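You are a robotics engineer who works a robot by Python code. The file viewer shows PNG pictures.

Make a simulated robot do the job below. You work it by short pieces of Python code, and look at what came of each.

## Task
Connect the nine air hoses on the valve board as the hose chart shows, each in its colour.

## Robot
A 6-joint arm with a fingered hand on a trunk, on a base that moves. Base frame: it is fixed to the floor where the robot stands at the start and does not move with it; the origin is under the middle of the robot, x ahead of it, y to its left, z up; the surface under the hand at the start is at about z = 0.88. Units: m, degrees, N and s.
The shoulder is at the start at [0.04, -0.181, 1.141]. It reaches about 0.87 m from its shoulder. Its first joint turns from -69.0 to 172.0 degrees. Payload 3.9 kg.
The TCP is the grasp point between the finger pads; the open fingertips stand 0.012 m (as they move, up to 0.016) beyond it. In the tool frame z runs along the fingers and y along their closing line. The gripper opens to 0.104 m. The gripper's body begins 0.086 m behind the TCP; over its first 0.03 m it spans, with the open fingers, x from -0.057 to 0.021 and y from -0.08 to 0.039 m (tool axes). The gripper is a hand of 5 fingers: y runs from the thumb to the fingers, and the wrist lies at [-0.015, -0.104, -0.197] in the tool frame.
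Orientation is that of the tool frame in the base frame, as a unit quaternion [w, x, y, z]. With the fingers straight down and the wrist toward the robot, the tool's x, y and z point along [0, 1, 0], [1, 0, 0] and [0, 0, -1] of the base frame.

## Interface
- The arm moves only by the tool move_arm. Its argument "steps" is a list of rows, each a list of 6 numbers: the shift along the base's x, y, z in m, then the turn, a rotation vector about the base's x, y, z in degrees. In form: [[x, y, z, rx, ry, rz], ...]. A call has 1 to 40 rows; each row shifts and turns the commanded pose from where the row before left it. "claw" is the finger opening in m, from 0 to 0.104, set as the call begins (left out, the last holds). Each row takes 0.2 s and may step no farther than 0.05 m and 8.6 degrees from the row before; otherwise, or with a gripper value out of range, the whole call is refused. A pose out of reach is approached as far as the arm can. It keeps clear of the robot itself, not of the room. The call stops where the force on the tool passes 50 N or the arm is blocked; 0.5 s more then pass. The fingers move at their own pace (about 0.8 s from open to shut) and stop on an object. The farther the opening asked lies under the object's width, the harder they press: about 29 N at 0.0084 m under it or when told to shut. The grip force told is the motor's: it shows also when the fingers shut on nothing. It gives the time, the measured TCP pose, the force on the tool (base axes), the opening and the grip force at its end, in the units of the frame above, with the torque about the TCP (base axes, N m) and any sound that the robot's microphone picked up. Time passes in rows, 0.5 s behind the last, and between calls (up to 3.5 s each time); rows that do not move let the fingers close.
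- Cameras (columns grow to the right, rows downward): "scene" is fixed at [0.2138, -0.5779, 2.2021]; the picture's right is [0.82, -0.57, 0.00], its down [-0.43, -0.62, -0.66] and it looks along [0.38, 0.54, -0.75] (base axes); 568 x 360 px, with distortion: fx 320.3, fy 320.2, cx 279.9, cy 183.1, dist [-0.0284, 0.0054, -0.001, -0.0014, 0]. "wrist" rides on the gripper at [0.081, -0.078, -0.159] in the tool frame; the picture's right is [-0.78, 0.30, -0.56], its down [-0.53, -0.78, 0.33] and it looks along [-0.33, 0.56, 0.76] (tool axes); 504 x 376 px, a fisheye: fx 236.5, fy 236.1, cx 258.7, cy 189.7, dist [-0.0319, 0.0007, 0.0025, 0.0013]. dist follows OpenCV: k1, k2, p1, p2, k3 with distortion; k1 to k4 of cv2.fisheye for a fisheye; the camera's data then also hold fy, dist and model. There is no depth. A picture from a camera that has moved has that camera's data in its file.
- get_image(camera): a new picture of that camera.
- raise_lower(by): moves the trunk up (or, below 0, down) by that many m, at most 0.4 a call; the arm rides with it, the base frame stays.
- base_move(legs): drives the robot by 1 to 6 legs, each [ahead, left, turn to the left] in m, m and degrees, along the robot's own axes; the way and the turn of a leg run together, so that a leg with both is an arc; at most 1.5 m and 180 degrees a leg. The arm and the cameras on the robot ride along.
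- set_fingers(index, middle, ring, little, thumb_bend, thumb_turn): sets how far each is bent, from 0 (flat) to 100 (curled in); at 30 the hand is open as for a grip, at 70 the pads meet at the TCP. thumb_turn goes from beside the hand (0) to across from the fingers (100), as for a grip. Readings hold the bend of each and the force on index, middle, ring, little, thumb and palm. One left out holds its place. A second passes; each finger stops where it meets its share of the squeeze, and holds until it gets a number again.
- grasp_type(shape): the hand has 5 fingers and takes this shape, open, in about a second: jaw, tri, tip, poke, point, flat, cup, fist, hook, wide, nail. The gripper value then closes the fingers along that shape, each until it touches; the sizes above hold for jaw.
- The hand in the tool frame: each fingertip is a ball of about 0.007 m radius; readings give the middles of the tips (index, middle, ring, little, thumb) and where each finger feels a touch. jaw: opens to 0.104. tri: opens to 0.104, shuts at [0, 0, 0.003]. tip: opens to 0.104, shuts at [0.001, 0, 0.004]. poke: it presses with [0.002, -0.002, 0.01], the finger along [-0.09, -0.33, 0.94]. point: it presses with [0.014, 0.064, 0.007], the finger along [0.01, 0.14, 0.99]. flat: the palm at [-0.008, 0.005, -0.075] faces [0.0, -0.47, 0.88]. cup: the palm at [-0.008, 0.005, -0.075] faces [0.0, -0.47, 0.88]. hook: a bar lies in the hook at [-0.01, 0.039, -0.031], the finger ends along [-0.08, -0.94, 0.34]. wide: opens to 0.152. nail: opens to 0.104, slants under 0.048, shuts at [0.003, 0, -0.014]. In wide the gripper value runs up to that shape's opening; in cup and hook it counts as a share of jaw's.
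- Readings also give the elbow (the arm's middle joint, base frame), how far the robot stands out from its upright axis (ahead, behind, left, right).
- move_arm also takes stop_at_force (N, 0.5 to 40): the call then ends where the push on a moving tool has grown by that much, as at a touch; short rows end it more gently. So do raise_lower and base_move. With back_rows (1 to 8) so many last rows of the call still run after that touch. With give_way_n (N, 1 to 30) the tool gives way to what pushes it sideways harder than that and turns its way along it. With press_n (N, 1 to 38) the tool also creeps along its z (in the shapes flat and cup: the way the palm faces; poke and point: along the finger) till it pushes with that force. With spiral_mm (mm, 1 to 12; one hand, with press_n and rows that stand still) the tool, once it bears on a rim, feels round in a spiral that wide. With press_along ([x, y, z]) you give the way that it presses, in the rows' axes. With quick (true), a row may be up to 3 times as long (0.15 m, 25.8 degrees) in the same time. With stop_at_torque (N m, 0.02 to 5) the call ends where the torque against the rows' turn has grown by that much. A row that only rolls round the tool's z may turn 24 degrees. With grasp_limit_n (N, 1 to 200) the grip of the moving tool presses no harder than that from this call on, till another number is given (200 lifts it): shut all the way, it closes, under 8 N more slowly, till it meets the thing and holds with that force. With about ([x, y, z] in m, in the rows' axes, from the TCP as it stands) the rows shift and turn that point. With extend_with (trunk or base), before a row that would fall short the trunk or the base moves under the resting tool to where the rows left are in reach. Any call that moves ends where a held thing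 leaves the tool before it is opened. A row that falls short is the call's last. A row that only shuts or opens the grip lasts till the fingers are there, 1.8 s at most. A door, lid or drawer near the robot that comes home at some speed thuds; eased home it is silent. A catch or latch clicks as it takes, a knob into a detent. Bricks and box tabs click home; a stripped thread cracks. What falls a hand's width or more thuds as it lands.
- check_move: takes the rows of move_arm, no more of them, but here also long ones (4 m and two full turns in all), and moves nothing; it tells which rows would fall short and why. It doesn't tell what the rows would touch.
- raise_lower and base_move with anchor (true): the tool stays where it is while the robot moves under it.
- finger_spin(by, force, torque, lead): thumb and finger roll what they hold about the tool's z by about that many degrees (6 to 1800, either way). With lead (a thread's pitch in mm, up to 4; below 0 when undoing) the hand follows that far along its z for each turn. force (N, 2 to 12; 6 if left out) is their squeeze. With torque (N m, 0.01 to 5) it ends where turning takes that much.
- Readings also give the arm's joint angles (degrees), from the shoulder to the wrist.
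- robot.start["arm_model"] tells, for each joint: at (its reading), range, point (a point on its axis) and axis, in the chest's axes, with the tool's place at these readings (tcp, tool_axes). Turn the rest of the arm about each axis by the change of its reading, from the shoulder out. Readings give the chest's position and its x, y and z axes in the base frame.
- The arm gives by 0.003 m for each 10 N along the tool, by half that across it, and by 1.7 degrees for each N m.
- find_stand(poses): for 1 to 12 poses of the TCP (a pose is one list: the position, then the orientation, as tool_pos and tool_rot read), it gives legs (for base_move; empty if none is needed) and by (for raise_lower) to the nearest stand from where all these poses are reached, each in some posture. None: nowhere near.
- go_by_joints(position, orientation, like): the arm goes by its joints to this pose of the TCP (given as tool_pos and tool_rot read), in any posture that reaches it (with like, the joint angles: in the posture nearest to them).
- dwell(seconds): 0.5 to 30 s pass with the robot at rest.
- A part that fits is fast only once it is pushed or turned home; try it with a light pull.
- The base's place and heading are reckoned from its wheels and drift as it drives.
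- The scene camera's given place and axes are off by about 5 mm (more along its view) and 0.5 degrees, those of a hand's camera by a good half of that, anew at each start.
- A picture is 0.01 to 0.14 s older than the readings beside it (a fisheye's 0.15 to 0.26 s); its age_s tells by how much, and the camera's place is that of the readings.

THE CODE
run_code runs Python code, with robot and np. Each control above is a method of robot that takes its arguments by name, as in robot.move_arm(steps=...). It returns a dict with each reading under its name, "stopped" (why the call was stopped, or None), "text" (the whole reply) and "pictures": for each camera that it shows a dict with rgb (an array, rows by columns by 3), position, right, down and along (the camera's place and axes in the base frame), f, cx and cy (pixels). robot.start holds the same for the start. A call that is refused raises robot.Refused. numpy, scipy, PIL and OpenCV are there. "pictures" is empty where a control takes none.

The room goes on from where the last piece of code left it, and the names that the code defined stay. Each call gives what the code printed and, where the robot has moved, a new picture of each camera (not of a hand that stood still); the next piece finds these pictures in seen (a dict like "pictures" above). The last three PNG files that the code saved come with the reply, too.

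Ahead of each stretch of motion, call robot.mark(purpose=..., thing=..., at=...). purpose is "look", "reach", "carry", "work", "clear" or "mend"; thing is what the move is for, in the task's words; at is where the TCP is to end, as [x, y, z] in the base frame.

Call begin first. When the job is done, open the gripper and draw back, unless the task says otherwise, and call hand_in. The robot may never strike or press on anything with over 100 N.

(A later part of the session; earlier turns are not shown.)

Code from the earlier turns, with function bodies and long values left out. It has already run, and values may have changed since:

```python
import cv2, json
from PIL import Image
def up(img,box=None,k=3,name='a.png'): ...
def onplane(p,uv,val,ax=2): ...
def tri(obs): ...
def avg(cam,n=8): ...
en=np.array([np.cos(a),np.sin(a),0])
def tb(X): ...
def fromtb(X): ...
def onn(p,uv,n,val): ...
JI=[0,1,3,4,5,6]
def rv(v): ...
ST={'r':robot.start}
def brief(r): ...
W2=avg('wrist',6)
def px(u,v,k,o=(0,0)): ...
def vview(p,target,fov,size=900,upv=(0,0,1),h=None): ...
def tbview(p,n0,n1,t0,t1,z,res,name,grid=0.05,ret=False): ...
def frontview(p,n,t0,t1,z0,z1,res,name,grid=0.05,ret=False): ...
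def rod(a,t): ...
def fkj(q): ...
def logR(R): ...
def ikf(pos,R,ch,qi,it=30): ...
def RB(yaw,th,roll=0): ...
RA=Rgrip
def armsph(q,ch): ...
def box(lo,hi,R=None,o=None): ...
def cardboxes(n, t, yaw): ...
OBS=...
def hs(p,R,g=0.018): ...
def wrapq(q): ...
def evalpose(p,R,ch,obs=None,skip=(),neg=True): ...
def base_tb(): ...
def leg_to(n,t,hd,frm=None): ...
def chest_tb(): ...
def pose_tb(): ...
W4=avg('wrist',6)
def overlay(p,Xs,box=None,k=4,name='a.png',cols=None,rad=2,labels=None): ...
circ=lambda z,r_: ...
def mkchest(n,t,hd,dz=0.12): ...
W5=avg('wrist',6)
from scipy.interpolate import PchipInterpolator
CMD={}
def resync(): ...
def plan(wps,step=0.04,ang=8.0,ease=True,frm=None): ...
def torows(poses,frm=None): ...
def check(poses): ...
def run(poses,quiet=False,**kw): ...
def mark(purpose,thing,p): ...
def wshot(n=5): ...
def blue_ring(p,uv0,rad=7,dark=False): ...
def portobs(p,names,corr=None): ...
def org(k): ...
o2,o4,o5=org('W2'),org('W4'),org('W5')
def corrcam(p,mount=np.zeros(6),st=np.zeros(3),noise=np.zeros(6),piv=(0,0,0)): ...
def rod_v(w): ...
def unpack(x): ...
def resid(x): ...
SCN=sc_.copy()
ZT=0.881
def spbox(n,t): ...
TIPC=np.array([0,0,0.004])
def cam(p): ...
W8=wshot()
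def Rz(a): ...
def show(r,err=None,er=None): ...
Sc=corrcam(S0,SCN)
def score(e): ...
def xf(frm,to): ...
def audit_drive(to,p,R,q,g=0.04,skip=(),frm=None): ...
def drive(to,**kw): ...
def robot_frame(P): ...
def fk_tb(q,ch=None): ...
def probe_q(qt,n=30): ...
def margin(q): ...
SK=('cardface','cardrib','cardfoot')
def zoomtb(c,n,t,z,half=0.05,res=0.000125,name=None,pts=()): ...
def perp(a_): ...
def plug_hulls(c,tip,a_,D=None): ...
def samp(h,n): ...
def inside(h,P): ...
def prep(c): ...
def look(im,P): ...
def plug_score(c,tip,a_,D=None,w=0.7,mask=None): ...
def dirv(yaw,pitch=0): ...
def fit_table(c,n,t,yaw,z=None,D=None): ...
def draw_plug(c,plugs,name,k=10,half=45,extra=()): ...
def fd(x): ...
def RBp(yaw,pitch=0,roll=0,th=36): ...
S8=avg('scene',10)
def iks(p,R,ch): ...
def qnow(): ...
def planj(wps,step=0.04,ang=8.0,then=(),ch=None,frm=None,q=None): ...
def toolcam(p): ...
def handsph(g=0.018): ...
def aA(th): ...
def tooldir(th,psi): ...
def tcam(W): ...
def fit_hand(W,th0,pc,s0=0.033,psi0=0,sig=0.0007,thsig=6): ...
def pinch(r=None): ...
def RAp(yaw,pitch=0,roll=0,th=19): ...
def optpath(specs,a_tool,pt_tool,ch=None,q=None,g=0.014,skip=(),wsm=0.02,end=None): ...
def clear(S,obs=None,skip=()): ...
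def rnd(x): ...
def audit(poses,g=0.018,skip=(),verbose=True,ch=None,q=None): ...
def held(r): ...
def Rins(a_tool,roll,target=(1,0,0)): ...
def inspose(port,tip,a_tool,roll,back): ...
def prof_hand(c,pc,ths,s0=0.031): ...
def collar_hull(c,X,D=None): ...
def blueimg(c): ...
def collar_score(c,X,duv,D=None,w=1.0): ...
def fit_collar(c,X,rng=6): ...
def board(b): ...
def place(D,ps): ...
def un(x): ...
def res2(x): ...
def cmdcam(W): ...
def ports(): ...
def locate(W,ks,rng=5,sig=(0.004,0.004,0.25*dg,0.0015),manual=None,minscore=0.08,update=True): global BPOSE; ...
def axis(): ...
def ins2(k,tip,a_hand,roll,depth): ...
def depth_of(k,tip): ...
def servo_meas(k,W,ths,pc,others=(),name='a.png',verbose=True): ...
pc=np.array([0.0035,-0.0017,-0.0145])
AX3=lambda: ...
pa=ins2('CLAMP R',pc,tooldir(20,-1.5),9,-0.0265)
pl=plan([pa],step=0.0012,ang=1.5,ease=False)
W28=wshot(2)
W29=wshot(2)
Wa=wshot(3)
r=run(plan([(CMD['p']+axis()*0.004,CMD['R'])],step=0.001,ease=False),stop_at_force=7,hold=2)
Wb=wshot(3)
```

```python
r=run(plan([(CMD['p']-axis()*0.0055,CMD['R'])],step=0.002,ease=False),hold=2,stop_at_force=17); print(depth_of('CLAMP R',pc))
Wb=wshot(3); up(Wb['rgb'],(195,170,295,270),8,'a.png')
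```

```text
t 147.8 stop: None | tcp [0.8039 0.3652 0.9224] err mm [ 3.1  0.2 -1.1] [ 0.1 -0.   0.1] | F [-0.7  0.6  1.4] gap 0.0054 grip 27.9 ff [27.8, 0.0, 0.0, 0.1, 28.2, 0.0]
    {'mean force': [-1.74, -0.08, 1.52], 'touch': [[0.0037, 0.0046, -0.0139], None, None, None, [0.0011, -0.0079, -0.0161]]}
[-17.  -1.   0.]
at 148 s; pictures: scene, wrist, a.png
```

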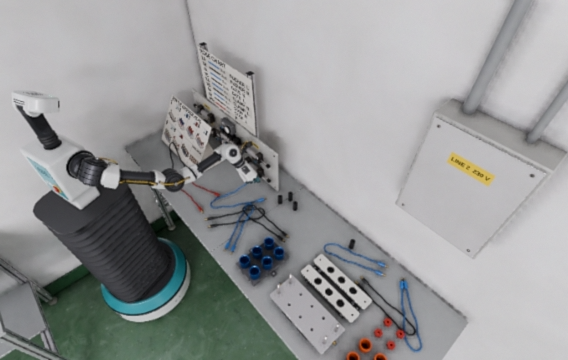

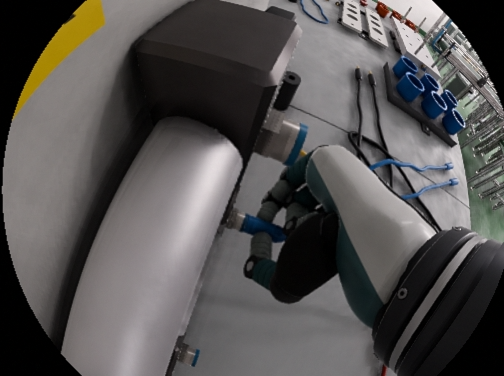

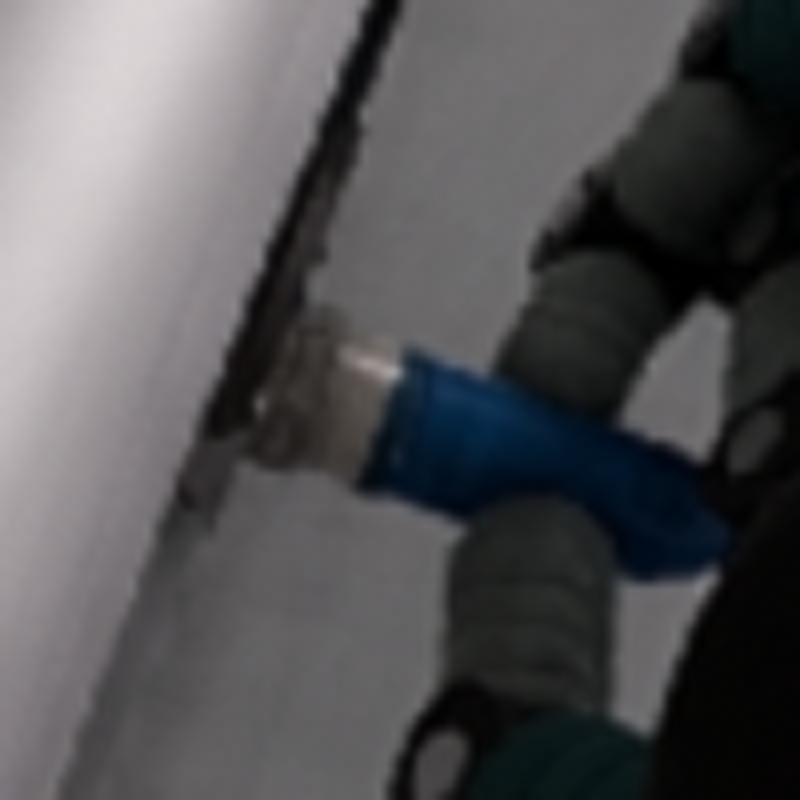

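```python
r=run(plan([(CMD['p']-axis()*0.0025,CMD['R'])],step=0.0015,ease=False),hold=2,stop_at_force=7); print(depth_of('CLAMP R',pc))
Wb=wshot(2); up(Wb['rgb'],(195,170,295,270),6,'a.png')
Pp=ports()
for st_ in ((0.0825,0.744,17.7),(0.02,0.76,24),(0.02,0.72,28),(0.0,0.70,30),(0.03,0.70,30),(0.03,0.66,32),(0.03,0.78,26)):
    ch=mkchest(*st_)
    E=[evalpose(np.r_[0.485,0.738,0.8745],RA(100,22,0),ch)]+[evalpose(*ins2(k,pc,tooldir(22,0),ro,-0.014),ch) for k,ro in (('CLAMP L',20),('3B',55))]
    print(st_,[(score(e),e and e[0][JI].round(0).astype(int).tolist()) for e in E])
for k in ('CLAMP L','3B','3A'):
    print(k,[(ro,rnd(clear(hs(*ins2(k,pc,tooldir(22,0),ro,-0.014),0.026))),rnd(clear(hs(*ins2(k,pc,tooldir(22,0),ro,-0.05),0.026)))) for ro in (0,15,30,45,60,75)])
```

```text
t 148.8 stop: None | tcp [0.804  0.3654 0.9229] err mm [ 4.8  0.4 -0.3] [ 0.3 -0.2  0.2] | F [ 4.3 -0.8  0.9] gap 0.0049 grip 27.8 ff [26.8, 0.0, 0.0, 0.0, 26.6, 0.1]
    {'mean force': [4.33, -0.16, 1.29], 'touch': [[0.0047, 0.0053, -0.0139], None, None, None, [0.0011, -0.0087, -0.0157]]}
[-18.1  -0.9  -0. ]
(0.0825, 0.744, 17.7) [(-13, [-8, -15, 129, 3, -81, 8]), (28, [46, 19, 56, -6, -87, 105]), (25, [45, 19, 64, 27, -88, 116])]
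(0.02, 0.76, 24) [(9, [-5, 8, 125, 14, -76, 27]), (5, [61, 26, 25, -6, -71, 104]), (16, [58, 26, 36, 29, -77, 108])]
(0.02, 0.72, 28) [(4, [-4, 3, 125, 8, -77, 28]), (19, [53, 28, 39, -3, -79, 108]), (25, [51, 28, 47, 30, -80, 115])]
(0.0, 0.7, 30) [(4, [-1, 4, 121, 7, -76, 30]), (5, [60, 27, 26, -7, -72, 109]), (15, [58, 27, 36, 28, -76, 113])]
(0.03, 0.7, 30) [(0, [-5, -1, 125, 4, -77, 28]), (29, [47, 29, 50, -1, -84, 111]), (26, [45, 29, 57, 32, -83, 120])]
(0.03, 0.66, 32) [(-6, [-2, -8, 123, -2, -77, 26]), (28, [46, 28, 52, -2, -87, 114]), (27, [44, 27, 59, 30, -83, 124])]
(0.03, 0.78, 26) [(15, [-12, 18, 129, 18, -72, 35]), (18, [53, 31, 38, 0, -76, 104]), (24, [50, 31, 47, 34, -81, 111])]
CLAMP L [(0, (-0.0, 'reg', 20), (0.012, 'cardface', 19)), (15, (0.015, 'cylR', 0), (0.035, 'cylR', 20)), (30, (0.015, 'board', 20), (0.033, 'cylR', 20)), (45, (0.007, 'cylR', 20), (0.025, 'cylR', 20)), (60, (-0.016, 'cylR', 20), (0.015, 'cylR', 20)), (75, (-0.023, 'cylR', 20), (0.011, 'table', 2))]
3B [(0, (-0.054, 'cardface', 19), (-0.03, 'cardface', 18)), (15, (-0.045, 'cardface', 19), (-0.032, 'cardface', 18)), (30, (-0.029, 'reg', 20), (-0.002, 'cardface', 19)), (45, (0.016, 'board', 20), (0.025, 'table', 1)), (60, (-0.015, 'cylR', 20), (0.017, 'cylR', 20)), (75, (-0.021, 'cylR', 20), (0.011, 'table', 2))]
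3A [(0, (-0.031, 'cardface', 19), (-0.031, 'cardface', 18)), (15, (-0.025, 'cardface', 18), (-0.025, 'cardface', 18)), (30, (-0.005, 'cardface', 19), (0.001, 'cardface', 18)), (45, (0.017, 'valves', 4), (0.031, 'cardface', 18)), (60, (0.016, 'board', 20), (0.046, 'cylR', 20)), (75, (0.0, 'cylR', 20), (0.022, 'cylR', 20))]
at 149 s; pictures: scene, wrist, a.png
```

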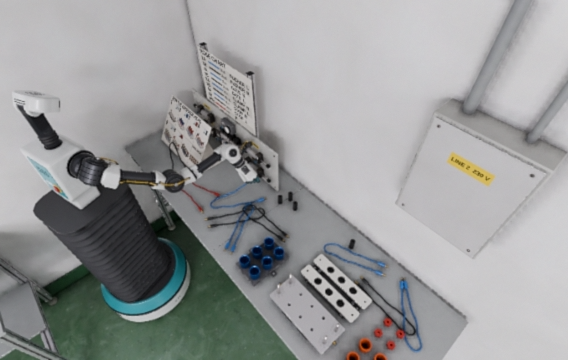

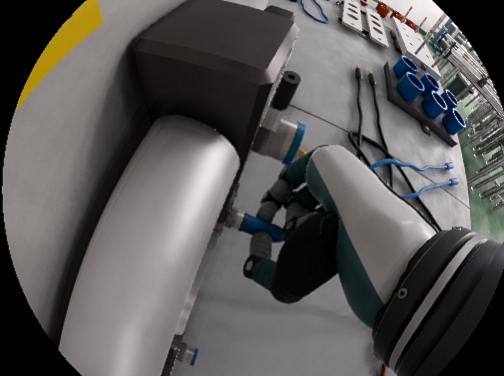

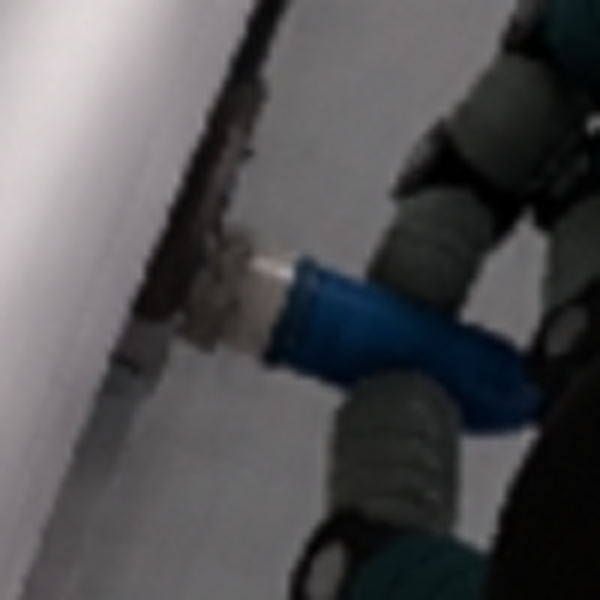

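```python
DONE={'CLAMP R':'blue'}
def plugbox(k): X=ports()[k]; return box(X-[0.036,0.007,0.007],X+[0,0.007,0.007])
OBS['plug CLAMP R']=plugbox('CLAMP R')
OBS['board']=box([0.86,0.243,ZT],[0.89,1.05,1.152])
resync()
STK=(0.03,0.78,26)
pre=(np.array([0.485,0.735,0.935]),RA(95,20,0)); pre_here=xf(STK,base_tb())(*pre); print(pre_here[0])
p_,R_=CMD['p'],CMD['R']
w1=(p_+[-0.012,0.002,0.03],R_); w2=(p_+[-0.08,0.03,0.08],Rz(10)@R_)
pl=plan([w1,w2,((0.58,0.52,1.0),RA(55,20,10)),pre_here],step=0.04); a_=audit(pl,0.028); ck=check(pl); print(ck)
audit_drive(STK,*pre_here,a_['q'],g=0.028)
```

```text
[0.52615058 0.63353733 0.935     ]
rows 14 ikerr 0.005 jump 17 margin (4, 10, [-27, 83, 140, 27, -63, 112]) arm (0.064, 'cylR', 7, 0) hand (0.011, 'plug CLAMP R', 0, 0) end [-54, 116, 133, -10, -45, 152]
["would fall short: row 8, 9 (row 8: the arm can't take that pose from this posture; short by 0.009 m and 2.0 degrees; another posture of the arm reaches the last pose; with extend_with the robot looks for a place from which the rows are in reach)"]
drive [-0.035  0.053  8.3  ] arm (0.16642035329111543, 'table', 7, np.float64(0.57)) hand (0.05475184312376955, 'cardface', 1, np.float64(0.0)) max n 0.082
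at 149 s; pictures: scene, wrist
```

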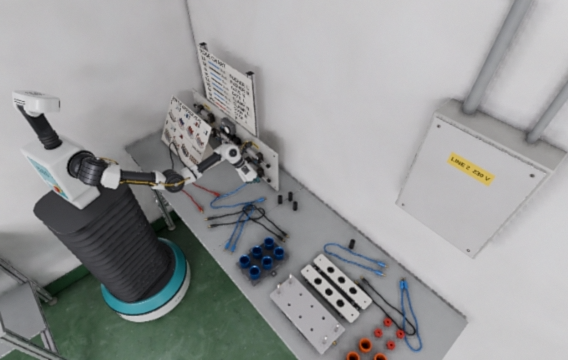

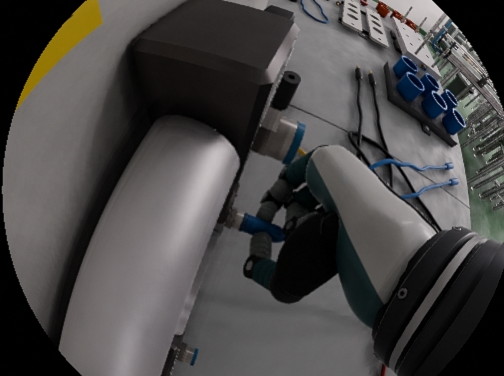

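```python
def route(pre,vias,post=(),step=0.04,ang=8.0):
    """straight waypoints, then a joint sweep through vias, then straight waypoints"""
    ch=chest_tb(); q,_=ikf(CMD['p'],CMD['R'],ch,qnow())
    for p,R in pre: q,_=ikf(p,R,ch,q,60)
    Q=[q]
    for p,R in vias:
        c=iks(p,R,ch); assert c,'no ik'
        c=[x for x in c if margin(x)>-3] or c
        Q.append(min(c,key=lambda x:np.abs(x-Q[-1]).sum()))
    Q=np.array(Q); s_=np.r_[0,np.cumsum(np.abs(np.diff(Q,axis=0)).max(1)+1e-3)]
    f=PchipInterpolator(s_,Q) if len(Q)>2 else (lambda u:Q[0]+(Q[1]-Q[0])*(u/s_[1])[:,None])
    ps=[fk_tb(x,ch)[:2] for x in f(np.linspace(0,s_[-1],8*len(vias)+1))[1:]]; ps[-1]=(np.array(vias[-1][0],float),vias[-1][1])
    return plan(list(pre)+ps+list(post),step,ang)
def ok(pl,g=0.028,skip=(),hmin=0.008,amin=0.02):
    a_=audit(pl,g,skip); ck=check(pl)
    good=ck[0].startswith('every') and a_['h']>=hmin and a_['a']>=amin and a_['e']<1e-3
    if not good: print('NOT OK',ck)
    ST['qend']=a_['q']; return good
pl=route([w1,w2],[pre_here]); good=ok(pl); print(np.round([p for p,_ in pl][::2],2).tolist())
audit_drive(STK,*pre_here,ST['qend'],g=0.028)
if good:
    mark('clear','blue hose plug in CLAMP R',w1[0])
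    r=run([],hold=1,claw=0.028)
    mark('reach','black hose for 3B and CLAMP L',(0.485,0.738,0.875))
    r=run(pl); r=drive(STK)
```

```text
rows 14 ikerr 0.000 jump 15 margin (6, 13, [-8, 17, 138, 13, -86, 41]) arm (0.064, 'cylR', 7, 0) hand (0.011, 'plug CLAMP R', 0, 0) end [-8, 17, 138, 13, -86, 41]
[[0.8, 0.37, 0.95], [0.74, 0.38, 1.0], [0.71, 0.44, 0.98], [0.68, 0.49, 0.96], [0.64, 0.54, 0.94], [0.6, 0.59, 0.93], [0.54, 0.63, 0.93]]
drive [-0.035  0.053  8.3  ] arm (0.12870473904620844, 'table', 4, np.float64(0.0)) hand (0.05475184312376955, 'cardface', 1, np.float64(0.0)) max n 0.082
t 151.0 stop: None | tcp [0.8032 0.3653 0.9237] err mm [-0.8 -0.1  0.8] [-0.1  0.  -0. ] | F [-0.1 -0.8  0.3] gap 0.0289 grip 0.0 ff [0.0, 0.1, 0.0, 0.1, 0.1, 0.0]
    {'mean force': [1.02, -0.13, 0.15]}
t 155.0 stop: None | tcp [0.5232 0.6354 0.9331] err mm [-3.   1.9 -1.9] [-0.1 -0.1 -0.4] | F [-0.1 -1.1 -0.1] gap 0.0287 grip 0.1 ff [0.0, 0.0, 0.0, 0.0, 0.0, 0.1]
t 156.7 stop: None | tcp [0.4814 0.7349 0.9337] err mm None None | F [-0.1  0.   1.1] gap 0.0287 grip 0.0 ff [0.1, 0.1, 0.1, 0.0, 0.1, 0.1]
base [ 0.0309  0.7771 25.9   ]
at 157 s; pictures: scene, wrist
```

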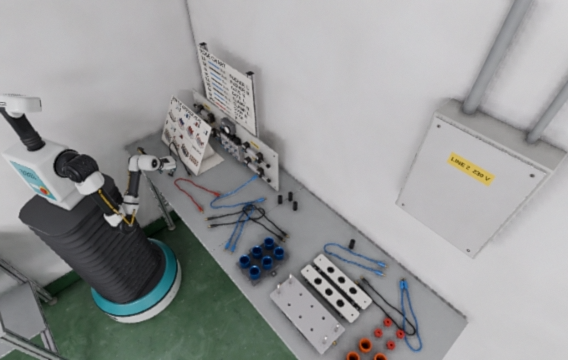

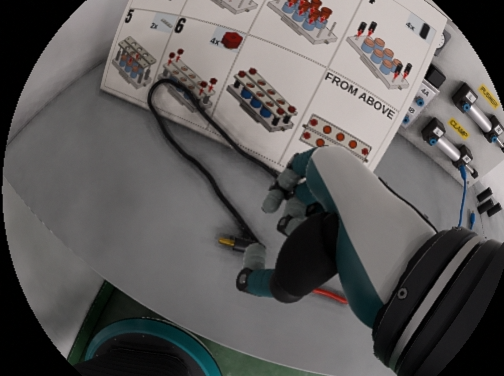

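```python
W30=wshot(6); c30=cmdcam(W30)
def gam(W,g_=0.65):
    q=dict(W); q['rgb']=(255*(W['rgb']/255.)**g_).astype(np.uint8); return q
up(gam(W30)['rgb'],(195,195,285,275),12,'a.png')
zoomtb(gam(c30),0.49,0.745,0.8873,0.055,name='b.png')
S12=avg('scene',8); tbview(corrcam(S12,SCN),0.38,0.88,0.05,0.95,0.886,0.0006,'c.png')
```

```text
at 157 s; pictures: a.png, b.png, c.png
```

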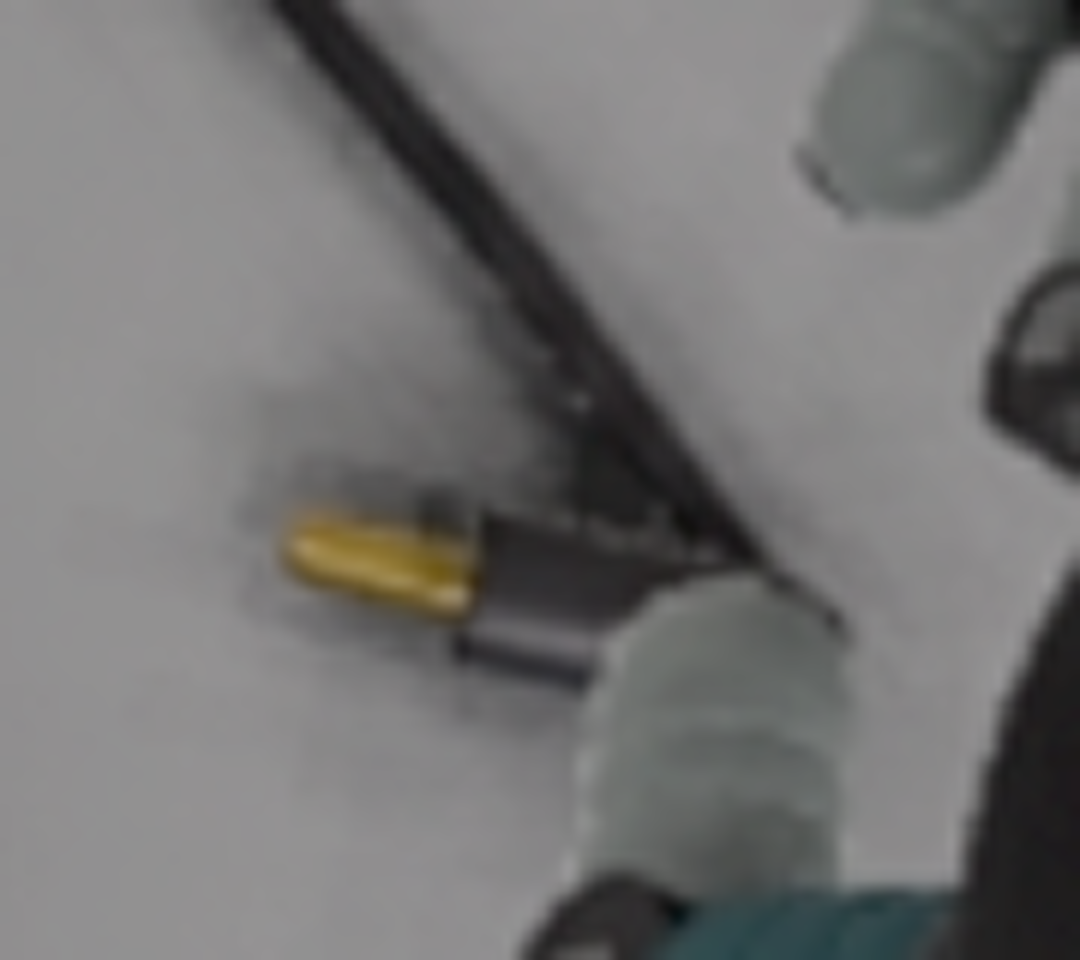

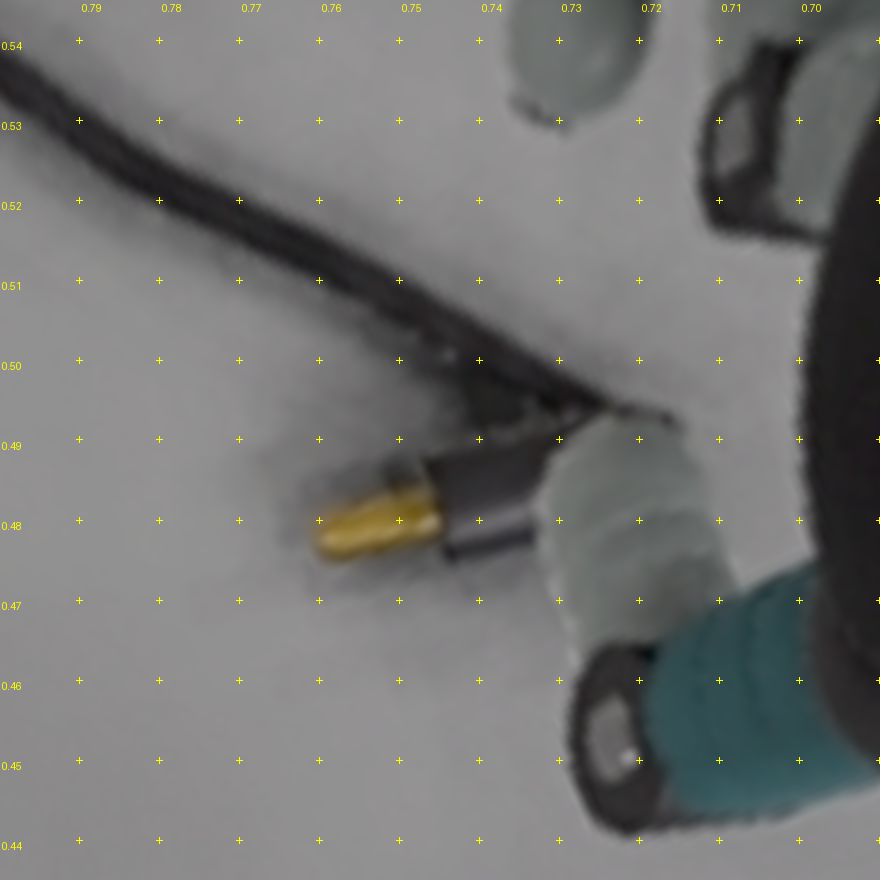

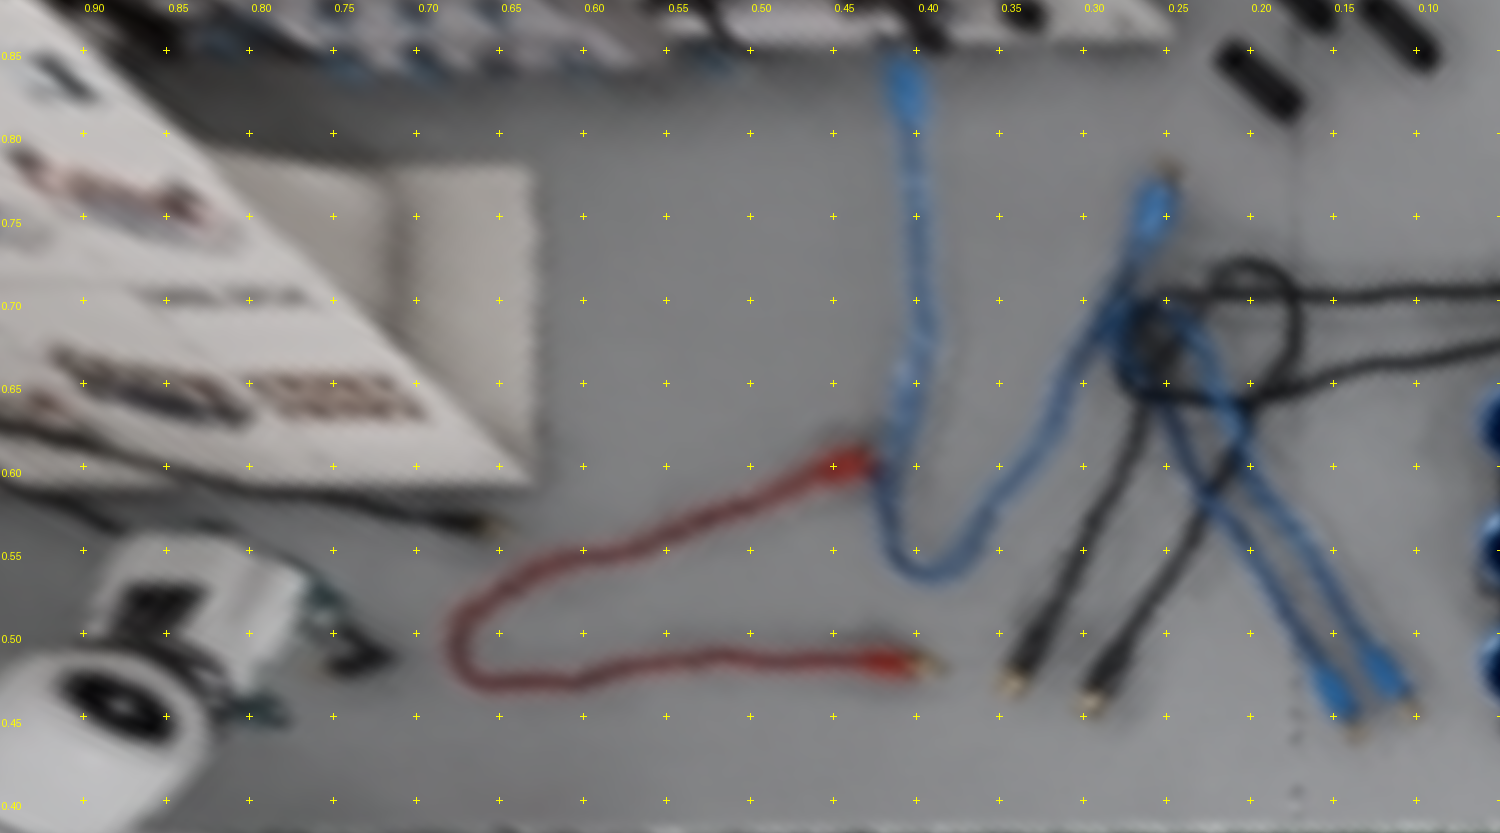

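```python
# card geometry and the loop's true place
S8c=corrcam(S12,SCN)
X_,e_=tri([(c30,(151,88)),(corrcam(S8,SCN),px(420,322,10,(130,110)))]); print('loop',tb(X_).round(3),e_)
for nm,ob in {'rib back foot':[(cam(W8),(266,42)),(cam(W2),px(167,510,4,o2))],'ctr':[(cam(W5),px(386,565,4,o5)),(cam(W2),px(351,215,4,o2)),(cam(W4),px(316,245,4,o4))],'ctl':[(cam(W5),px(103,53,4,o5)),(cam(W4),px(146,13,4,o4)),(Sc,px(183,518,8,(150,30)))]}.items():
    X_,e_=tri(ob); print(nm,tb(X_).round(3),e_)
up(gam(W8)['rgb'],(130,0,330,110),7,'a.png')
up(gam(W30)['rgb'],(0,0,250,250),4,'b.png')
print(tb(onplane(c30,[(8,180),(30,148),(60,112),(45,230),(100,275)],ZT)).round(3))
```

```text
loop [0.616 0.952 0.904] [array([-0.64, -1.69]), array([0.14, 0.45])]
rib back foot [0.783 0.733 0.877] [array([-0.  , -0.03]), array([0.01, 0.01])]
ctr [0.739 0.635 1.147] [array([-1.47,  0.19]), array([1.21, 0.27]), array([-0.26, -0.43])]
ctl [0.736 1.04  1.148] [array([-0.32,  0.71]), array([ 0.48, -0.18]), array([-0.32, -0.09])]
[[0.386 1.058 0.881]
 [0.443 1.066 0.881]
 [0.519 1.078 0.881]
 [0.38  0.939 0.881]
 [0.384 0.848 0.881]]
at 157 s; pictures: a.png, b.png
```

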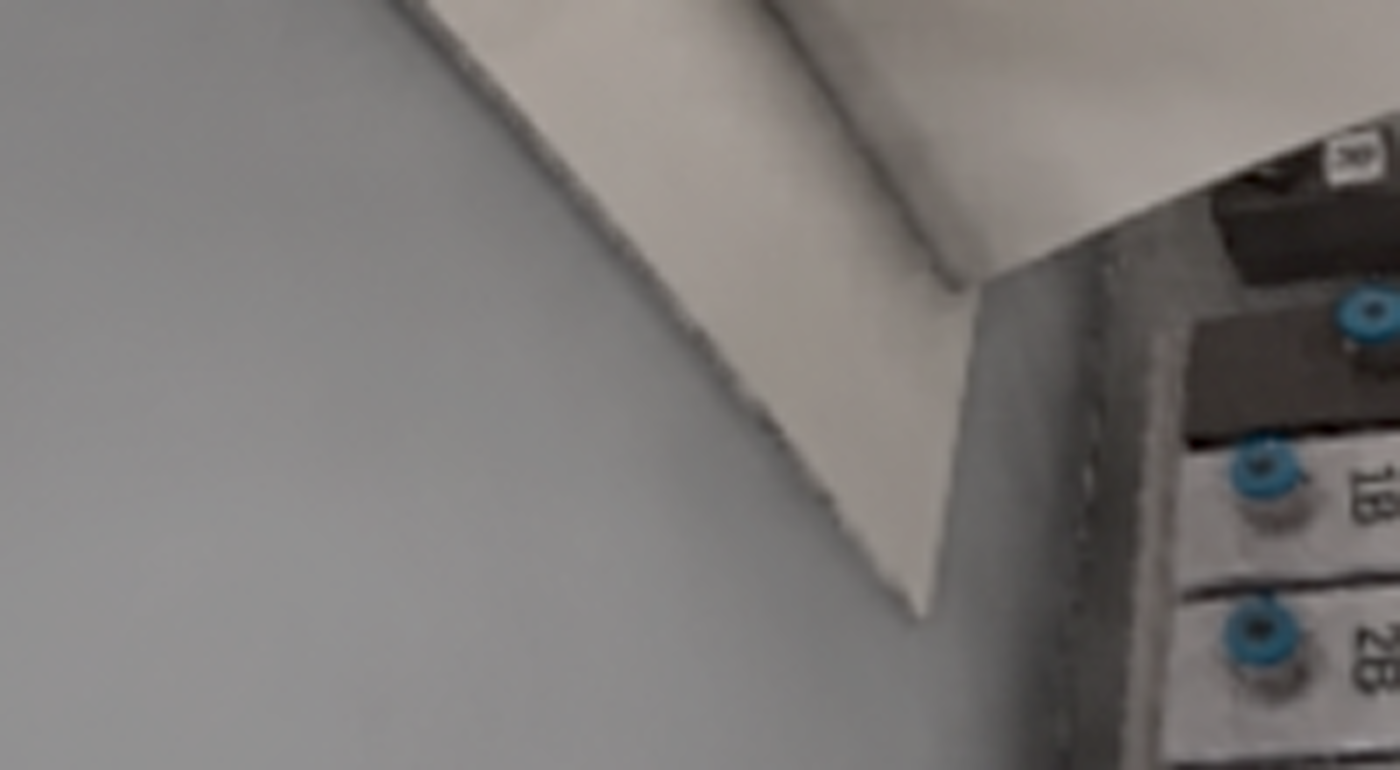

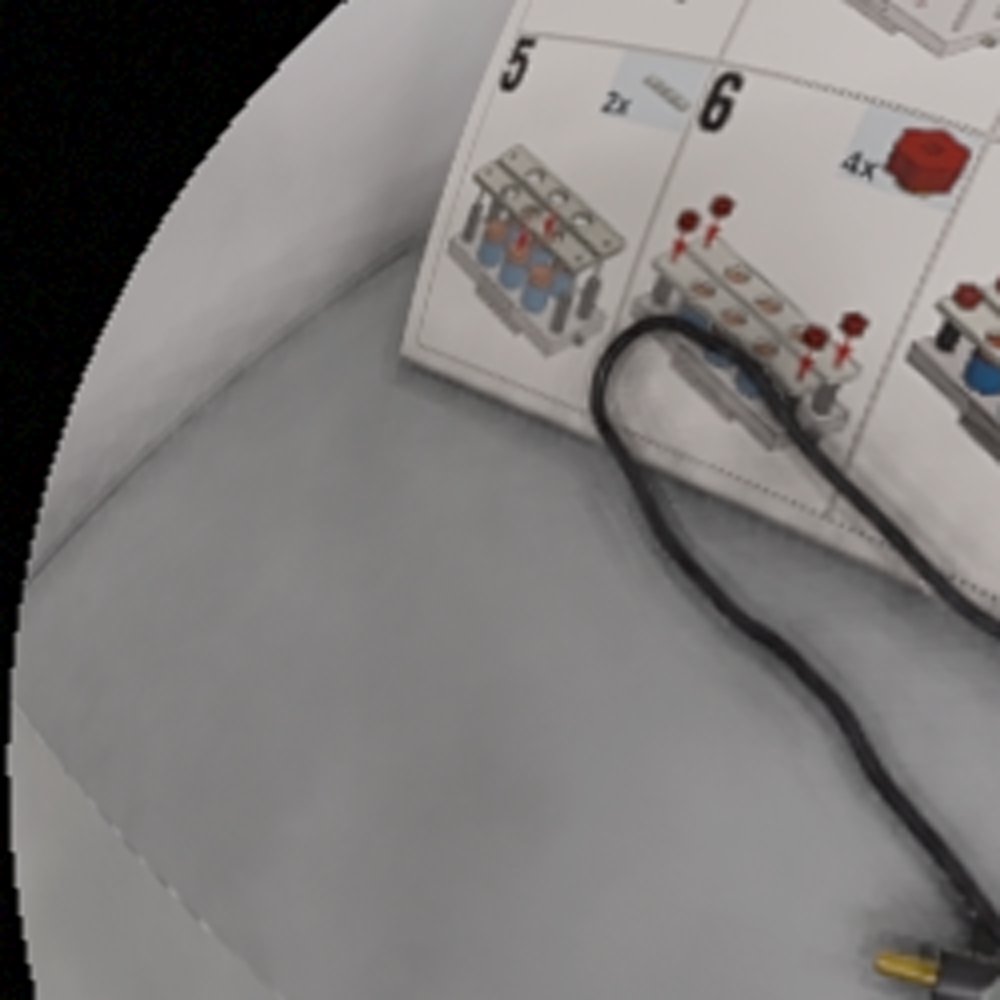

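```python
print('table left edge',tb(onplane(c30,[px(30,580,4),px(190,415,4),px(410,255,4)],ZT)).round(3).tolist())
print(tb(onplane(cam(W5),[px(15,500,3),px(100,515,3),px(200,540,3)],ZT)).round(3).tolist())
print('card fl',tb(onplane(c30,[px(402,352,4)],ZT+0.002)).round(3).tolist())
# room corner from two views
for nm,(c,uv) in dict(W5=(cam(W5),[px(540,440,3),px(700,200,3)]),W2=(cam(W2),[px(360,160,3),px(430,60,3)]),S=(Sc,[px(340,20,8,(150,30)),px(420,450,8,(150,30))])).items():
    print(nm,[tb(onn(c,u,en,n_))[0].round(3).tolist() for u in uv for n_ in (0.99,1.0)])
CARD0=np.array([0.592,0.840,ZT])
def cardpts():
    P=[]
    for v in np.linspace(-0.207,0.207,9):
        for k in np.linspace(0,1,5): P.append([0.146*k,v,0.002+0.264*k])
        P+= [[0.09,v,0.002],[0.187,v,0.002]]
    return np.array(P)
CP=cardpts()
SL=np.radians(29); UP=np.array([np.sin(SL),0,np.cos(SL)]); NB=np.array([np.cos(SL),0,-np.sin(SL)])
def cardgrip(beta,v=0.0,d=0.02):
    p=np.array([0.147,v,0.266])-UP*d; R=np.array([[0,1,0],NB,-UP]).T; R=rv(NB*beta)@R
    return p-R@TIPC,R
def cardpose(n,t,yaw,z=0): return np.array([n,t,ZT+z]),Rz(yaw)
def gripat(cp_,g_): return cp_[0]+cp_[1]@g_[0],cp_[1]@g_[1]
def about(nn,tt,yaw,z):   # card pose with its top edge's middle at nn,tt
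    R=Rz(yaw); o=np.array([nn,tt,0])-R@np.array([0.147,0,0]); return cardpose(o[0],o[1],yaw,z)
seq=[cardpose(0.592,0.84,0),cardpose(0.592,0.84,0,0.06),about(0.60,0.84,-15,0.06),about(0.575,0.85,-50,0.06),about(0.56,0.92,-80,0.06),about(0.55,0.973,-90,0.03),about(0.55,0.973,-90,0)]
for st_ in ((0.03,0.777,26),(0.06,0.78,26),(0.03,0.78,40),(0.05,0.72,35)):
  for dz in (0.12,0.2):
    ch=mkchest(*st_,dz)
    for beta in (0,25):
        E=[evalpose(*gripat(c_,cardgrip(beta)),ch,skip=SK) for c_ in seq]
        print(st_,dz,beta,[None if e is None else round(e[1]) for e in E],E[0] and E[0][0][JI].round(0),E[-1] and E[-1][0][JI].round(0))
```

```text
table left edge [[0.42, 1.128, 0.881], [0.52, 1.131, 0.881], [0.656, 1.125, 0.881]]
[[0.403, 1.133, 0.881], [0.507, 1.141, 0.881], [0.633, 1.136, 0.881]]
card fl [[0.595, 1.053, 0.883]]
W5 [[0.99, 1.145, 1.114], [1.0, 1.158, 1.109], [0.99, 1.17, 1.456], [1.0, 1.184, 1.458]]
W2 [[0.99, 1.152, 1.138], [1.0, 1.168, 1.137], [0.99, 1.156, 1.314], [1.0, 1.172, 1.316]]
S [[0.99, 1.142, 1.402], [1.0, 1.163, 1.392], [0.99, 1.156, 1.045], [1.0, 1.177, 1.031]]
(0.03, 0.777, 26) 0.12 0 [None, None, -23, -29, -29, -24, -22] None [  66.  -25.   66.  -22. -137.  123.]
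(0.03, 0.777, 26) 0.12 25 [11, 9, -22, -22, -14, -13, -14] [  77.   10.   45.   19. -104.   38.] [  54.  -36.   78.  -51. -120.  125.]
(0.03, 0.777, 26) 0.2 0 [None, None, -14, -21, -20, -14, -11] None [  56.  -24.   62.  -22. -126.  124.]
(0.03, 0.777, 26) 0.2 25 [24, 19, -11, -11, -8, -14, -16] [ 71.   9.  34.  18. -91.  35.] [  42.  -34.   75.  -49. -110.  130.]
(0.06, 0.78, 26) 0.12 0 [7, 9, -28, -33, -33, -28, -25] [  83.    1.   33.   -3. -108.   24.] [  63.  -28.   73.  -28. -140.  120.]
(0.06, 0.78, 26) 0.12 25 [3, -1, -27, -25, -15, -18, -18] [  69.   10.   62.   21. -112.   43.] [  50.  -40.   83.  -58. -120.  122.]
(0.06, 0.78, 26) 0.2 0 [19, 8, -19, -24, -23, -18, -14] [ 78.   1.  21.  -3. -94.  25.] [  51.  -27.   70.  -27. -129.  122.]
(0.06, 0.78, 26) 0.2 25 [14, 8, -15, -14, -15, -21, -22] [  61.    9.   55.   20. -101.   39.] [  38.  -39.   81.  -55. -110.  128.]
(0.03, 0.78, 40) 0.12 0 [1, 1, -33, -40, -39, -34, -31] [  78.   18.   44.    2. -114.   23.] [  61.  -10.   81.  -18. -146.  124.]
(0.03, 0.78, 40) 0.12 25 [1, -3, -21, -34, -24, -17, -15] [  64.   30.   68.   33. -114.   48.] [  52.  -21.   91.  -48. -130.  124.]
(0.03, 0.78, 40) 0.2 0 [13, 9, -24, -31, -30, -24, -21] [  69.   18.   38.    3. -102.   24.] [  50.   -9.   79.  -16. -136.  127.]
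(0.03, 0.78, 40) 0.2 25 [12, 6, -10, -22, -14, -8, -4] [  53.   28.   63.   32. -103.   45.] [  40.  -20.   88.  -43. -119.  131.]
(0.05, 0.72, 35) 0.12 0 [9, None, -27, -33, -32, -26, -23] [  85.    6.   30.   -3. -106.   28.] [  66.  -21.   67.  -20. -138.  130.]
(0.05, 0.72, 35) 0.12 25 [4, 0, -25, -24, -16, -11, -10] [  68.   15.   63.   22. -111.   47.] [  56.  -32.   77.  -50. -123.  133.]
(0.05, 0.72, 35) 0.2 0 [8, None, -18, -24, -23, -16, -13] [ 83.   6.  10.  -3. -88.  29.] [  56.  -21.   64.  -20. -128.  132.]
(0.05, 0.72, 35) 0.2 25 [15, 9, -14, -13, -6, -10, -12] [  59.   14.   57.   21. -100.   45.] [  44.  -31.   73.  -48. -113.  138.]
at 157 s; pictures: none, as the robot has not moved
```

```python
OBS['wallL']=box([-2,1.14,0],[2,1.3,3])
PARK=about(0.555,0.981,-90,0); print(PARK[0])
for beta in (20,28):
  g_=cardgrip(beta)
  for st_ in ((0.031,0.777,26),(0.02,0.79,32),(0.0,0.79,40),(-0.05,0.80,45),(-0.09,0.80,45),(-0.09,0.80,55),(-0.12,0.80,50),(-0.12,0.80,40),(-0.07,0.81,55)):
    ch=mkchest(*st_,0.2)
    E=[evalpose(*gripat(c_,g_),ch,skip=SK) for c_ in (cardpose(0.592,0.84,0),cardpose(0.592,0.84,0,0.06),(PARK[0]+[0,0,0.06],PARK[1]),PARK)]
    print(beta,st_,[None if e is None else (round(e[1]),round(e[2])) for e in E],E[-1] and E[-1][0][JI].round(0))
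print(rnd(clear(hs(*gripat(PARK,g_),0.04),skip=SK)))
```

```text
[0.555 1.128 0.881]
20 (0.031, 0.777, 26) [(22, 24), (6, 8), (-10, 70), (-11, 71)] [  46.  -32.   71.  -43. -114.  130.]
20 (0.02, 0.79, 32) [(20, 38), (15, 35), (-9, 77), (-4, 77)] [  45.  -24.   77.  -39. -118.  129.]
20 (0.0, 0.79, 40) [(18, 41), (13, 39), (-13, 81), (-7, 82)] [  45.  -13.   82.  -32. -122.  131.]
20 (-0.05, 0.8, 45) [None, None, (-13, 78), (-7, 79)] [  47.   -1.   79.  -22. -122.  134.]
20 (-0.09, 0.8, 45) [None, None, (-7, 69), (-2, 70)] [  52.    3.   70.  -18. -117.  135.]
20 (-0.09, 0.8, 55) [None, None, (-15, 80), (-9, 82)] [  44.   16.   82.   -8. -124.  140.]
20 (-0.12, 0.8, 50) [None, None, (-6, 66), (-1, 68)] [  52.   11.   68.  -12. -116.  136.]
20 (-0.12, 0.8, 40) [None, None, (2, 53), (7, 54)] [  59.   -1.   54.  -19. -108.  135.]
20 (-0.07, 0.81, 55) [None, None, (-19, 87), (-13, 88)] [  41.   16.   88.   -8. -128.  140.]
28 (0.031, 0.777, 26) [(22, 40), (18, 39), (-13, 73), (-17, 73)] [  42.  -35.   73.  -51. -107.  133.]
28 (0.02, 0.79, 32) [(19, 48), (14, 47), (-6, 79), (-9, 80)] [  42.  -27.   80.  -47. -111.  132.]
28 (0.0, 0.79, 40) [(18, 51), (13, 50), (-7, 83), (-1, 84)] [  42.  -16.   84.  -40. -116.  134.]
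28 (-0.05, 0.8, 45) [None, None, (-8, 81), (-2, 82)] [  44.   -4.   82.  -30. -117.  137.]
28 (-0.09, 0.8, 45) [None, None, (-4, 73), (2, 73)] [  48.    0.   73.  -25. -113.  138.]
28 (-0.09, 0.8, 55) [None, None, (-11, 84), (-6, 85)] [  41.   14.   85.  -16. -121.  143.]
28 (-0.12, 0.8, 50) [None, None, (-3, 71), (2, 72)] [  48.    9.   72.  -19. -113.  140.]
28 (-0.12, 0.8, 40) [None, None, (4, 59), (10, 59)] [  55.   -3.   59.  -25. -105.  139.]
28 (-0.07, 0.81, 55) [None, None, (-15, 90), (-9, 91)] [  38.   13.   91.  -16. -124.  142.]
(0.089, 'wallL', 19)
at 157 s; pictures: none, as the robot has not moved
```

```python
import inspect, types
g=globals()
names=[k for k,v in g.items() if isinstance(v,types.FunctionType)]
import time
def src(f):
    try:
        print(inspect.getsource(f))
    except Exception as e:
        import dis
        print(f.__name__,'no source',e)
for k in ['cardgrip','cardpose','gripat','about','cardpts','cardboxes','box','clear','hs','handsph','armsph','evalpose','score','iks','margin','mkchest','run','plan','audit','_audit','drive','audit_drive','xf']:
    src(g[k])
```

```text
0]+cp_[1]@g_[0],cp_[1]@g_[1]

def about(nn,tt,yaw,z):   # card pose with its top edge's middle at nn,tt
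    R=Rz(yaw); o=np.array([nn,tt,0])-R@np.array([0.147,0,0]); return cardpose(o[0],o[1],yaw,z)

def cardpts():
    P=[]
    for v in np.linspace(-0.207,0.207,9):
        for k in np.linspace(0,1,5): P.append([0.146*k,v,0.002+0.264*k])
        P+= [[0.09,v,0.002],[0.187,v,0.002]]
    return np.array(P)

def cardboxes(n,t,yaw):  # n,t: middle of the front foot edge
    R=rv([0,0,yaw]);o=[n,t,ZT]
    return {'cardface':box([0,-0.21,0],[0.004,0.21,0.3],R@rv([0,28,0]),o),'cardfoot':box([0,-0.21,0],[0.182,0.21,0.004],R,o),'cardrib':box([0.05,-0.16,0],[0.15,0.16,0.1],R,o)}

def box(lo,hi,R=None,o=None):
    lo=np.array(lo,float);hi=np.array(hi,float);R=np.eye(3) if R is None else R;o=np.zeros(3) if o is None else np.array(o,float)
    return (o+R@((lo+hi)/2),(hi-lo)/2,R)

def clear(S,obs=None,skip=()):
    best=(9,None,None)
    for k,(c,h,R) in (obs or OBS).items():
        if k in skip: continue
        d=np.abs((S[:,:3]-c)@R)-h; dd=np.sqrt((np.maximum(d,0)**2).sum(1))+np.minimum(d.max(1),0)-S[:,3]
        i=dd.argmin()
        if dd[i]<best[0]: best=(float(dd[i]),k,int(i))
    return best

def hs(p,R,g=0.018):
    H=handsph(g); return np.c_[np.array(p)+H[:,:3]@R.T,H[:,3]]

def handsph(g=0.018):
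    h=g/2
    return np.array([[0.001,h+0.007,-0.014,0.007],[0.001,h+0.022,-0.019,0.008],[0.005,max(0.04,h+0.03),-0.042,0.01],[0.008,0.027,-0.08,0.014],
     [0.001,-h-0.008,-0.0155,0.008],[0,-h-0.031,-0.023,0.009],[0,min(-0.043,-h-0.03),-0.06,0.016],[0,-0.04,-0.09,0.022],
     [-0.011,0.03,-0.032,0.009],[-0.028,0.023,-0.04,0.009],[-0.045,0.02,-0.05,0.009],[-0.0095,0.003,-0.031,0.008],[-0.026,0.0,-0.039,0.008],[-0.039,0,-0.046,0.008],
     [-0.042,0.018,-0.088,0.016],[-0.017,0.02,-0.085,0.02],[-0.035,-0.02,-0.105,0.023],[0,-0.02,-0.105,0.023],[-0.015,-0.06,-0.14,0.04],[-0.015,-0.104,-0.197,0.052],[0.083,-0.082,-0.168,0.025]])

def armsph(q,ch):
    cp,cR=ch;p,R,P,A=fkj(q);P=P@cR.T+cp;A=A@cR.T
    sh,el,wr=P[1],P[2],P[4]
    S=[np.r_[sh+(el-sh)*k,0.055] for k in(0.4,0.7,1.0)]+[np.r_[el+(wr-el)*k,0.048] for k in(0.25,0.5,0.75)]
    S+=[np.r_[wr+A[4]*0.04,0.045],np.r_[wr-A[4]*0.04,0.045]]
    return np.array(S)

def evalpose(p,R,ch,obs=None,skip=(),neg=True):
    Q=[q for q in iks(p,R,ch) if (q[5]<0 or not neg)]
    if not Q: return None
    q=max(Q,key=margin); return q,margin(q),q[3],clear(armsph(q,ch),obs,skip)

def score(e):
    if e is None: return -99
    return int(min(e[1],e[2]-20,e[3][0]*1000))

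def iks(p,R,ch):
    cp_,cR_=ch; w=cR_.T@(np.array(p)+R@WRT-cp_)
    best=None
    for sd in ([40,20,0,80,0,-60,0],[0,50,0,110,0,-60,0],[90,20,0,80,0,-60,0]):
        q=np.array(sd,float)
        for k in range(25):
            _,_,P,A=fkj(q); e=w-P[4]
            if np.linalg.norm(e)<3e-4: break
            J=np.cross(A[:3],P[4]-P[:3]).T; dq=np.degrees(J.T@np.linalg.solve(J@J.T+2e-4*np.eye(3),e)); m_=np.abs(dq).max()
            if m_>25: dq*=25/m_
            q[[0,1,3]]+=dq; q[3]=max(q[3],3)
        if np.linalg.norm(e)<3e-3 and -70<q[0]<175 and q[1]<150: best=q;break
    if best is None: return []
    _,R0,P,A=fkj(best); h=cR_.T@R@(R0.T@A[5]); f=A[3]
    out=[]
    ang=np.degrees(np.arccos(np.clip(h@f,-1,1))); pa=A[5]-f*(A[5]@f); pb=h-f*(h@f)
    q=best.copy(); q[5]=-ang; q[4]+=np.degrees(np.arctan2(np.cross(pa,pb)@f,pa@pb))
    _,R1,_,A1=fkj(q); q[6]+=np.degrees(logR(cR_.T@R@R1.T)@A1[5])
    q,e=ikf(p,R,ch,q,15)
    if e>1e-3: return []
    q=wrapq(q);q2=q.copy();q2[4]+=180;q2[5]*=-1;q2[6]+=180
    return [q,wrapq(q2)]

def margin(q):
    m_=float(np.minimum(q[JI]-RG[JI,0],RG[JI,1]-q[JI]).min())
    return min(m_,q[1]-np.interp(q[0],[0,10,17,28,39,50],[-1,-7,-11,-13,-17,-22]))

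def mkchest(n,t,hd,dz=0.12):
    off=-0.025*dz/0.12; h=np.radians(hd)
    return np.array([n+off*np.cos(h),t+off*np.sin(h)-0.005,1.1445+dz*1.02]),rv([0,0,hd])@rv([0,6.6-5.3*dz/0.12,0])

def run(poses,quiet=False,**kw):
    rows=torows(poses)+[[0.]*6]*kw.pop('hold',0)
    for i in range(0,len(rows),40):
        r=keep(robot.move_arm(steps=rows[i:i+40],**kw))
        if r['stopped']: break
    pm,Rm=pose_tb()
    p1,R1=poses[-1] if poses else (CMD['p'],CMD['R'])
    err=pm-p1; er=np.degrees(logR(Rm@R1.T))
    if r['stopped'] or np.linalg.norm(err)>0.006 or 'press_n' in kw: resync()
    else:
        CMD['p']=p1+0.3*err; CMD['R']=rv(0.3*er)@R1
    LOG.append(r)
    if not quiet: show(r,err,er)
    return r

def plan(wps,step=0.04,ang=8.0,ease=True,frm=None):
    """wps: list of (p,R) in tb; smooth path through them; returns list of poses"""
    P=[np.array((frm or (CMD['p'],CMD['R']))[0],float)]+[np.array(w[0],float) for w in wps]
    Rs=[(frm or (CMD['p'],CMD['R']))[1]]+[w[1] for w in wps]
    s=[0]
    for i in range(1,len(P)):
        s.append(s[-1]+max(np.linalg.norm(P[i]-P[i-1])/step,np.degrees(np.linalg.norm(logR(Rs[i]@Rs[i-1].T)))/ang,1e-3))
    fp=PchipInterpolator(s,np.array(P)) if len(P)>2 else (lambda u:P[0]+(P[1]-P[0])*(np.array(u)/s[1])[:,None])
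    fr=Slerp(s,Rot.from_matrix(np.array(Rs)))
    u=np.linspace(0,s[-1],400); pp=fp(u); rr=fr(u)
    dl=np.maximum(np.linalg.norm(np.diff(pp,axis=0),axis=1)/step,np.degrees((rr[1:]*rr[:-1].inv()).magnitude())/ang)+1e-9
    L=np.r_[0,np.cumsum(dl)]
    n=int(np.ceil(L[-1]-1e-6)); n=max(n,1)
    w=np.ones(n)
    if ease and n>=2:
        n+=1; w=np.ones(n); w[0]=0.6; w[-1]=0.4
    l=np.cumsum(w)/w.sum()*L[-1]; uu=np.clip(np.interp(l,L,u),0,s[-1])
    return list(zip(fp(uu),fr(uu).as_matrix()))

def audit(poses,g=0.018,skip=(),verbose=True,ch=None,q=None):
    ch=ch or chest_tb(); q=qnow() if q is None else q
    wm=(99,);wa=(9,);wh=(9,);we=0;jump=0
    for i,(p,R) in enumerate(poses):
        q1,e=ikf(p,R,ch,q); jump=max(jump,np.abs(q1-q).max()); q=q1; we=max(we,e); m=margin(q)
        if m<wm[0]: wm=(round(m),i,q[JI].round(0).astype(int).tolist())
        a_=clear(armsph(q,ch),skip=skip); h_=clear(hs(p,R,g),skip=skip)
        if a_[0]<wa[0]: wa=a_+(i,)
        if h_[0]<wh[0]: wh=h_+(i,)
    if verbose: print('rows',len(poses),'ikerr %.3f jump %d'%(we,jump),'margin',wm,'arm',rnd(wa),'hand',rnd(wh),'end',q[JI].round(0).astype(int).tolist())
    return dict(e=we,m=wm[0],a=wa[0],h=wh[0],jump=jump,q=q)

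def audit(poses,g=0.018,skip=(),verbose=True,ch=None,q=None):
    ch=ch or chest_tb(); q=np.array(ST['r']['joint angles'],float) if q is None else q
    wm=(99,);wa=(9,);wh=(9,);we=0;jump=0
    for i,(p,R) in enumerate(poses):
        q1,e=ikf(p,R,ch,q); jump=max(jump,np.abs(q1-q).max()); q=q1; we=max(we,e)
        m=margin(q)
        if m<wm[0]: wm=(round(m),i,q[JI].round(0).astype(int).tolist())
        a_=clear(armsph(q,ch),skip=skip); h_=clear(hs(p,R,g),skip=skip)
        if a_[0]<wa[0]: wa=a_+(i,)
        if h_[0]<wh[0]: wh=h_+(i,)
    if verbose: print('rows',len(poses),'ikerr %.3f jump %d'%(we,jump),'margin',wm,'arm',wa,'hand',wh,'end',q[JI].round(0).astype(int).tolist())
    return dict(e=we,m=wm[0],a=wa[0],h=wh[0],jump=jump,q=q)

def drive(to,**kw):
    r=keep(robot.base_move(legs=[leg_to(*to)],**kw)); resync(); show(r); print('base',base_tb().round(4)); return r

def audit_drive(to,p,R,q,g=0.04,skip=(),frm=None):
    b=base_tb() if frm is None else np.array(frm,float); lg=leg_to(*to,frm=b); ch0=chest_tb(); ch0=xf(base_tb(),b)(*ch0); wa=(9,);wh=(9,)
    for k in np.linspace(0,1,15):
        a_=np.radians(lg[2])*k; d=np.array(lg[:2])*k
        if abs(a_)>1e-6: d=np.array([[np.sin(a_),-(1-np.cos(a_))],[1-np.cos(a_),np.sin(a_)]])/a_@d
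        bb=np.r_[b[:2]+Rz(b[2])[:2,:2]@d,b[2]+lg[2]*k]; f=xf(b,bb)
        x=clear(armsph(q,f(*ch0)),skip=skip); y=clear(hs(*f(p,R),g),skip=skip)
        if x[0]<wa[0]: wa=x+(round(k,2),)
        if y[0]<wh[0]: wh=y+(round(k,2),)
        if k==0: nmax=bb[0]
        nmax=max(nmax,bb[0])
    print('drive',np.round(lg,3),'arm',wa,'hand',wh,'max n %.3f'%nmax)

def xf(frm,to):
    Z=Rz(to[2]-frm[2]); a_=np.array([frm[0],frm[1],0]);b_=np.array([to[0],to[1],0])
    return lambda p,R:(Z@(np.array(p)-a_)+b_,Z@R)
at 157 s; pictures: none, as the robot has not moved
```

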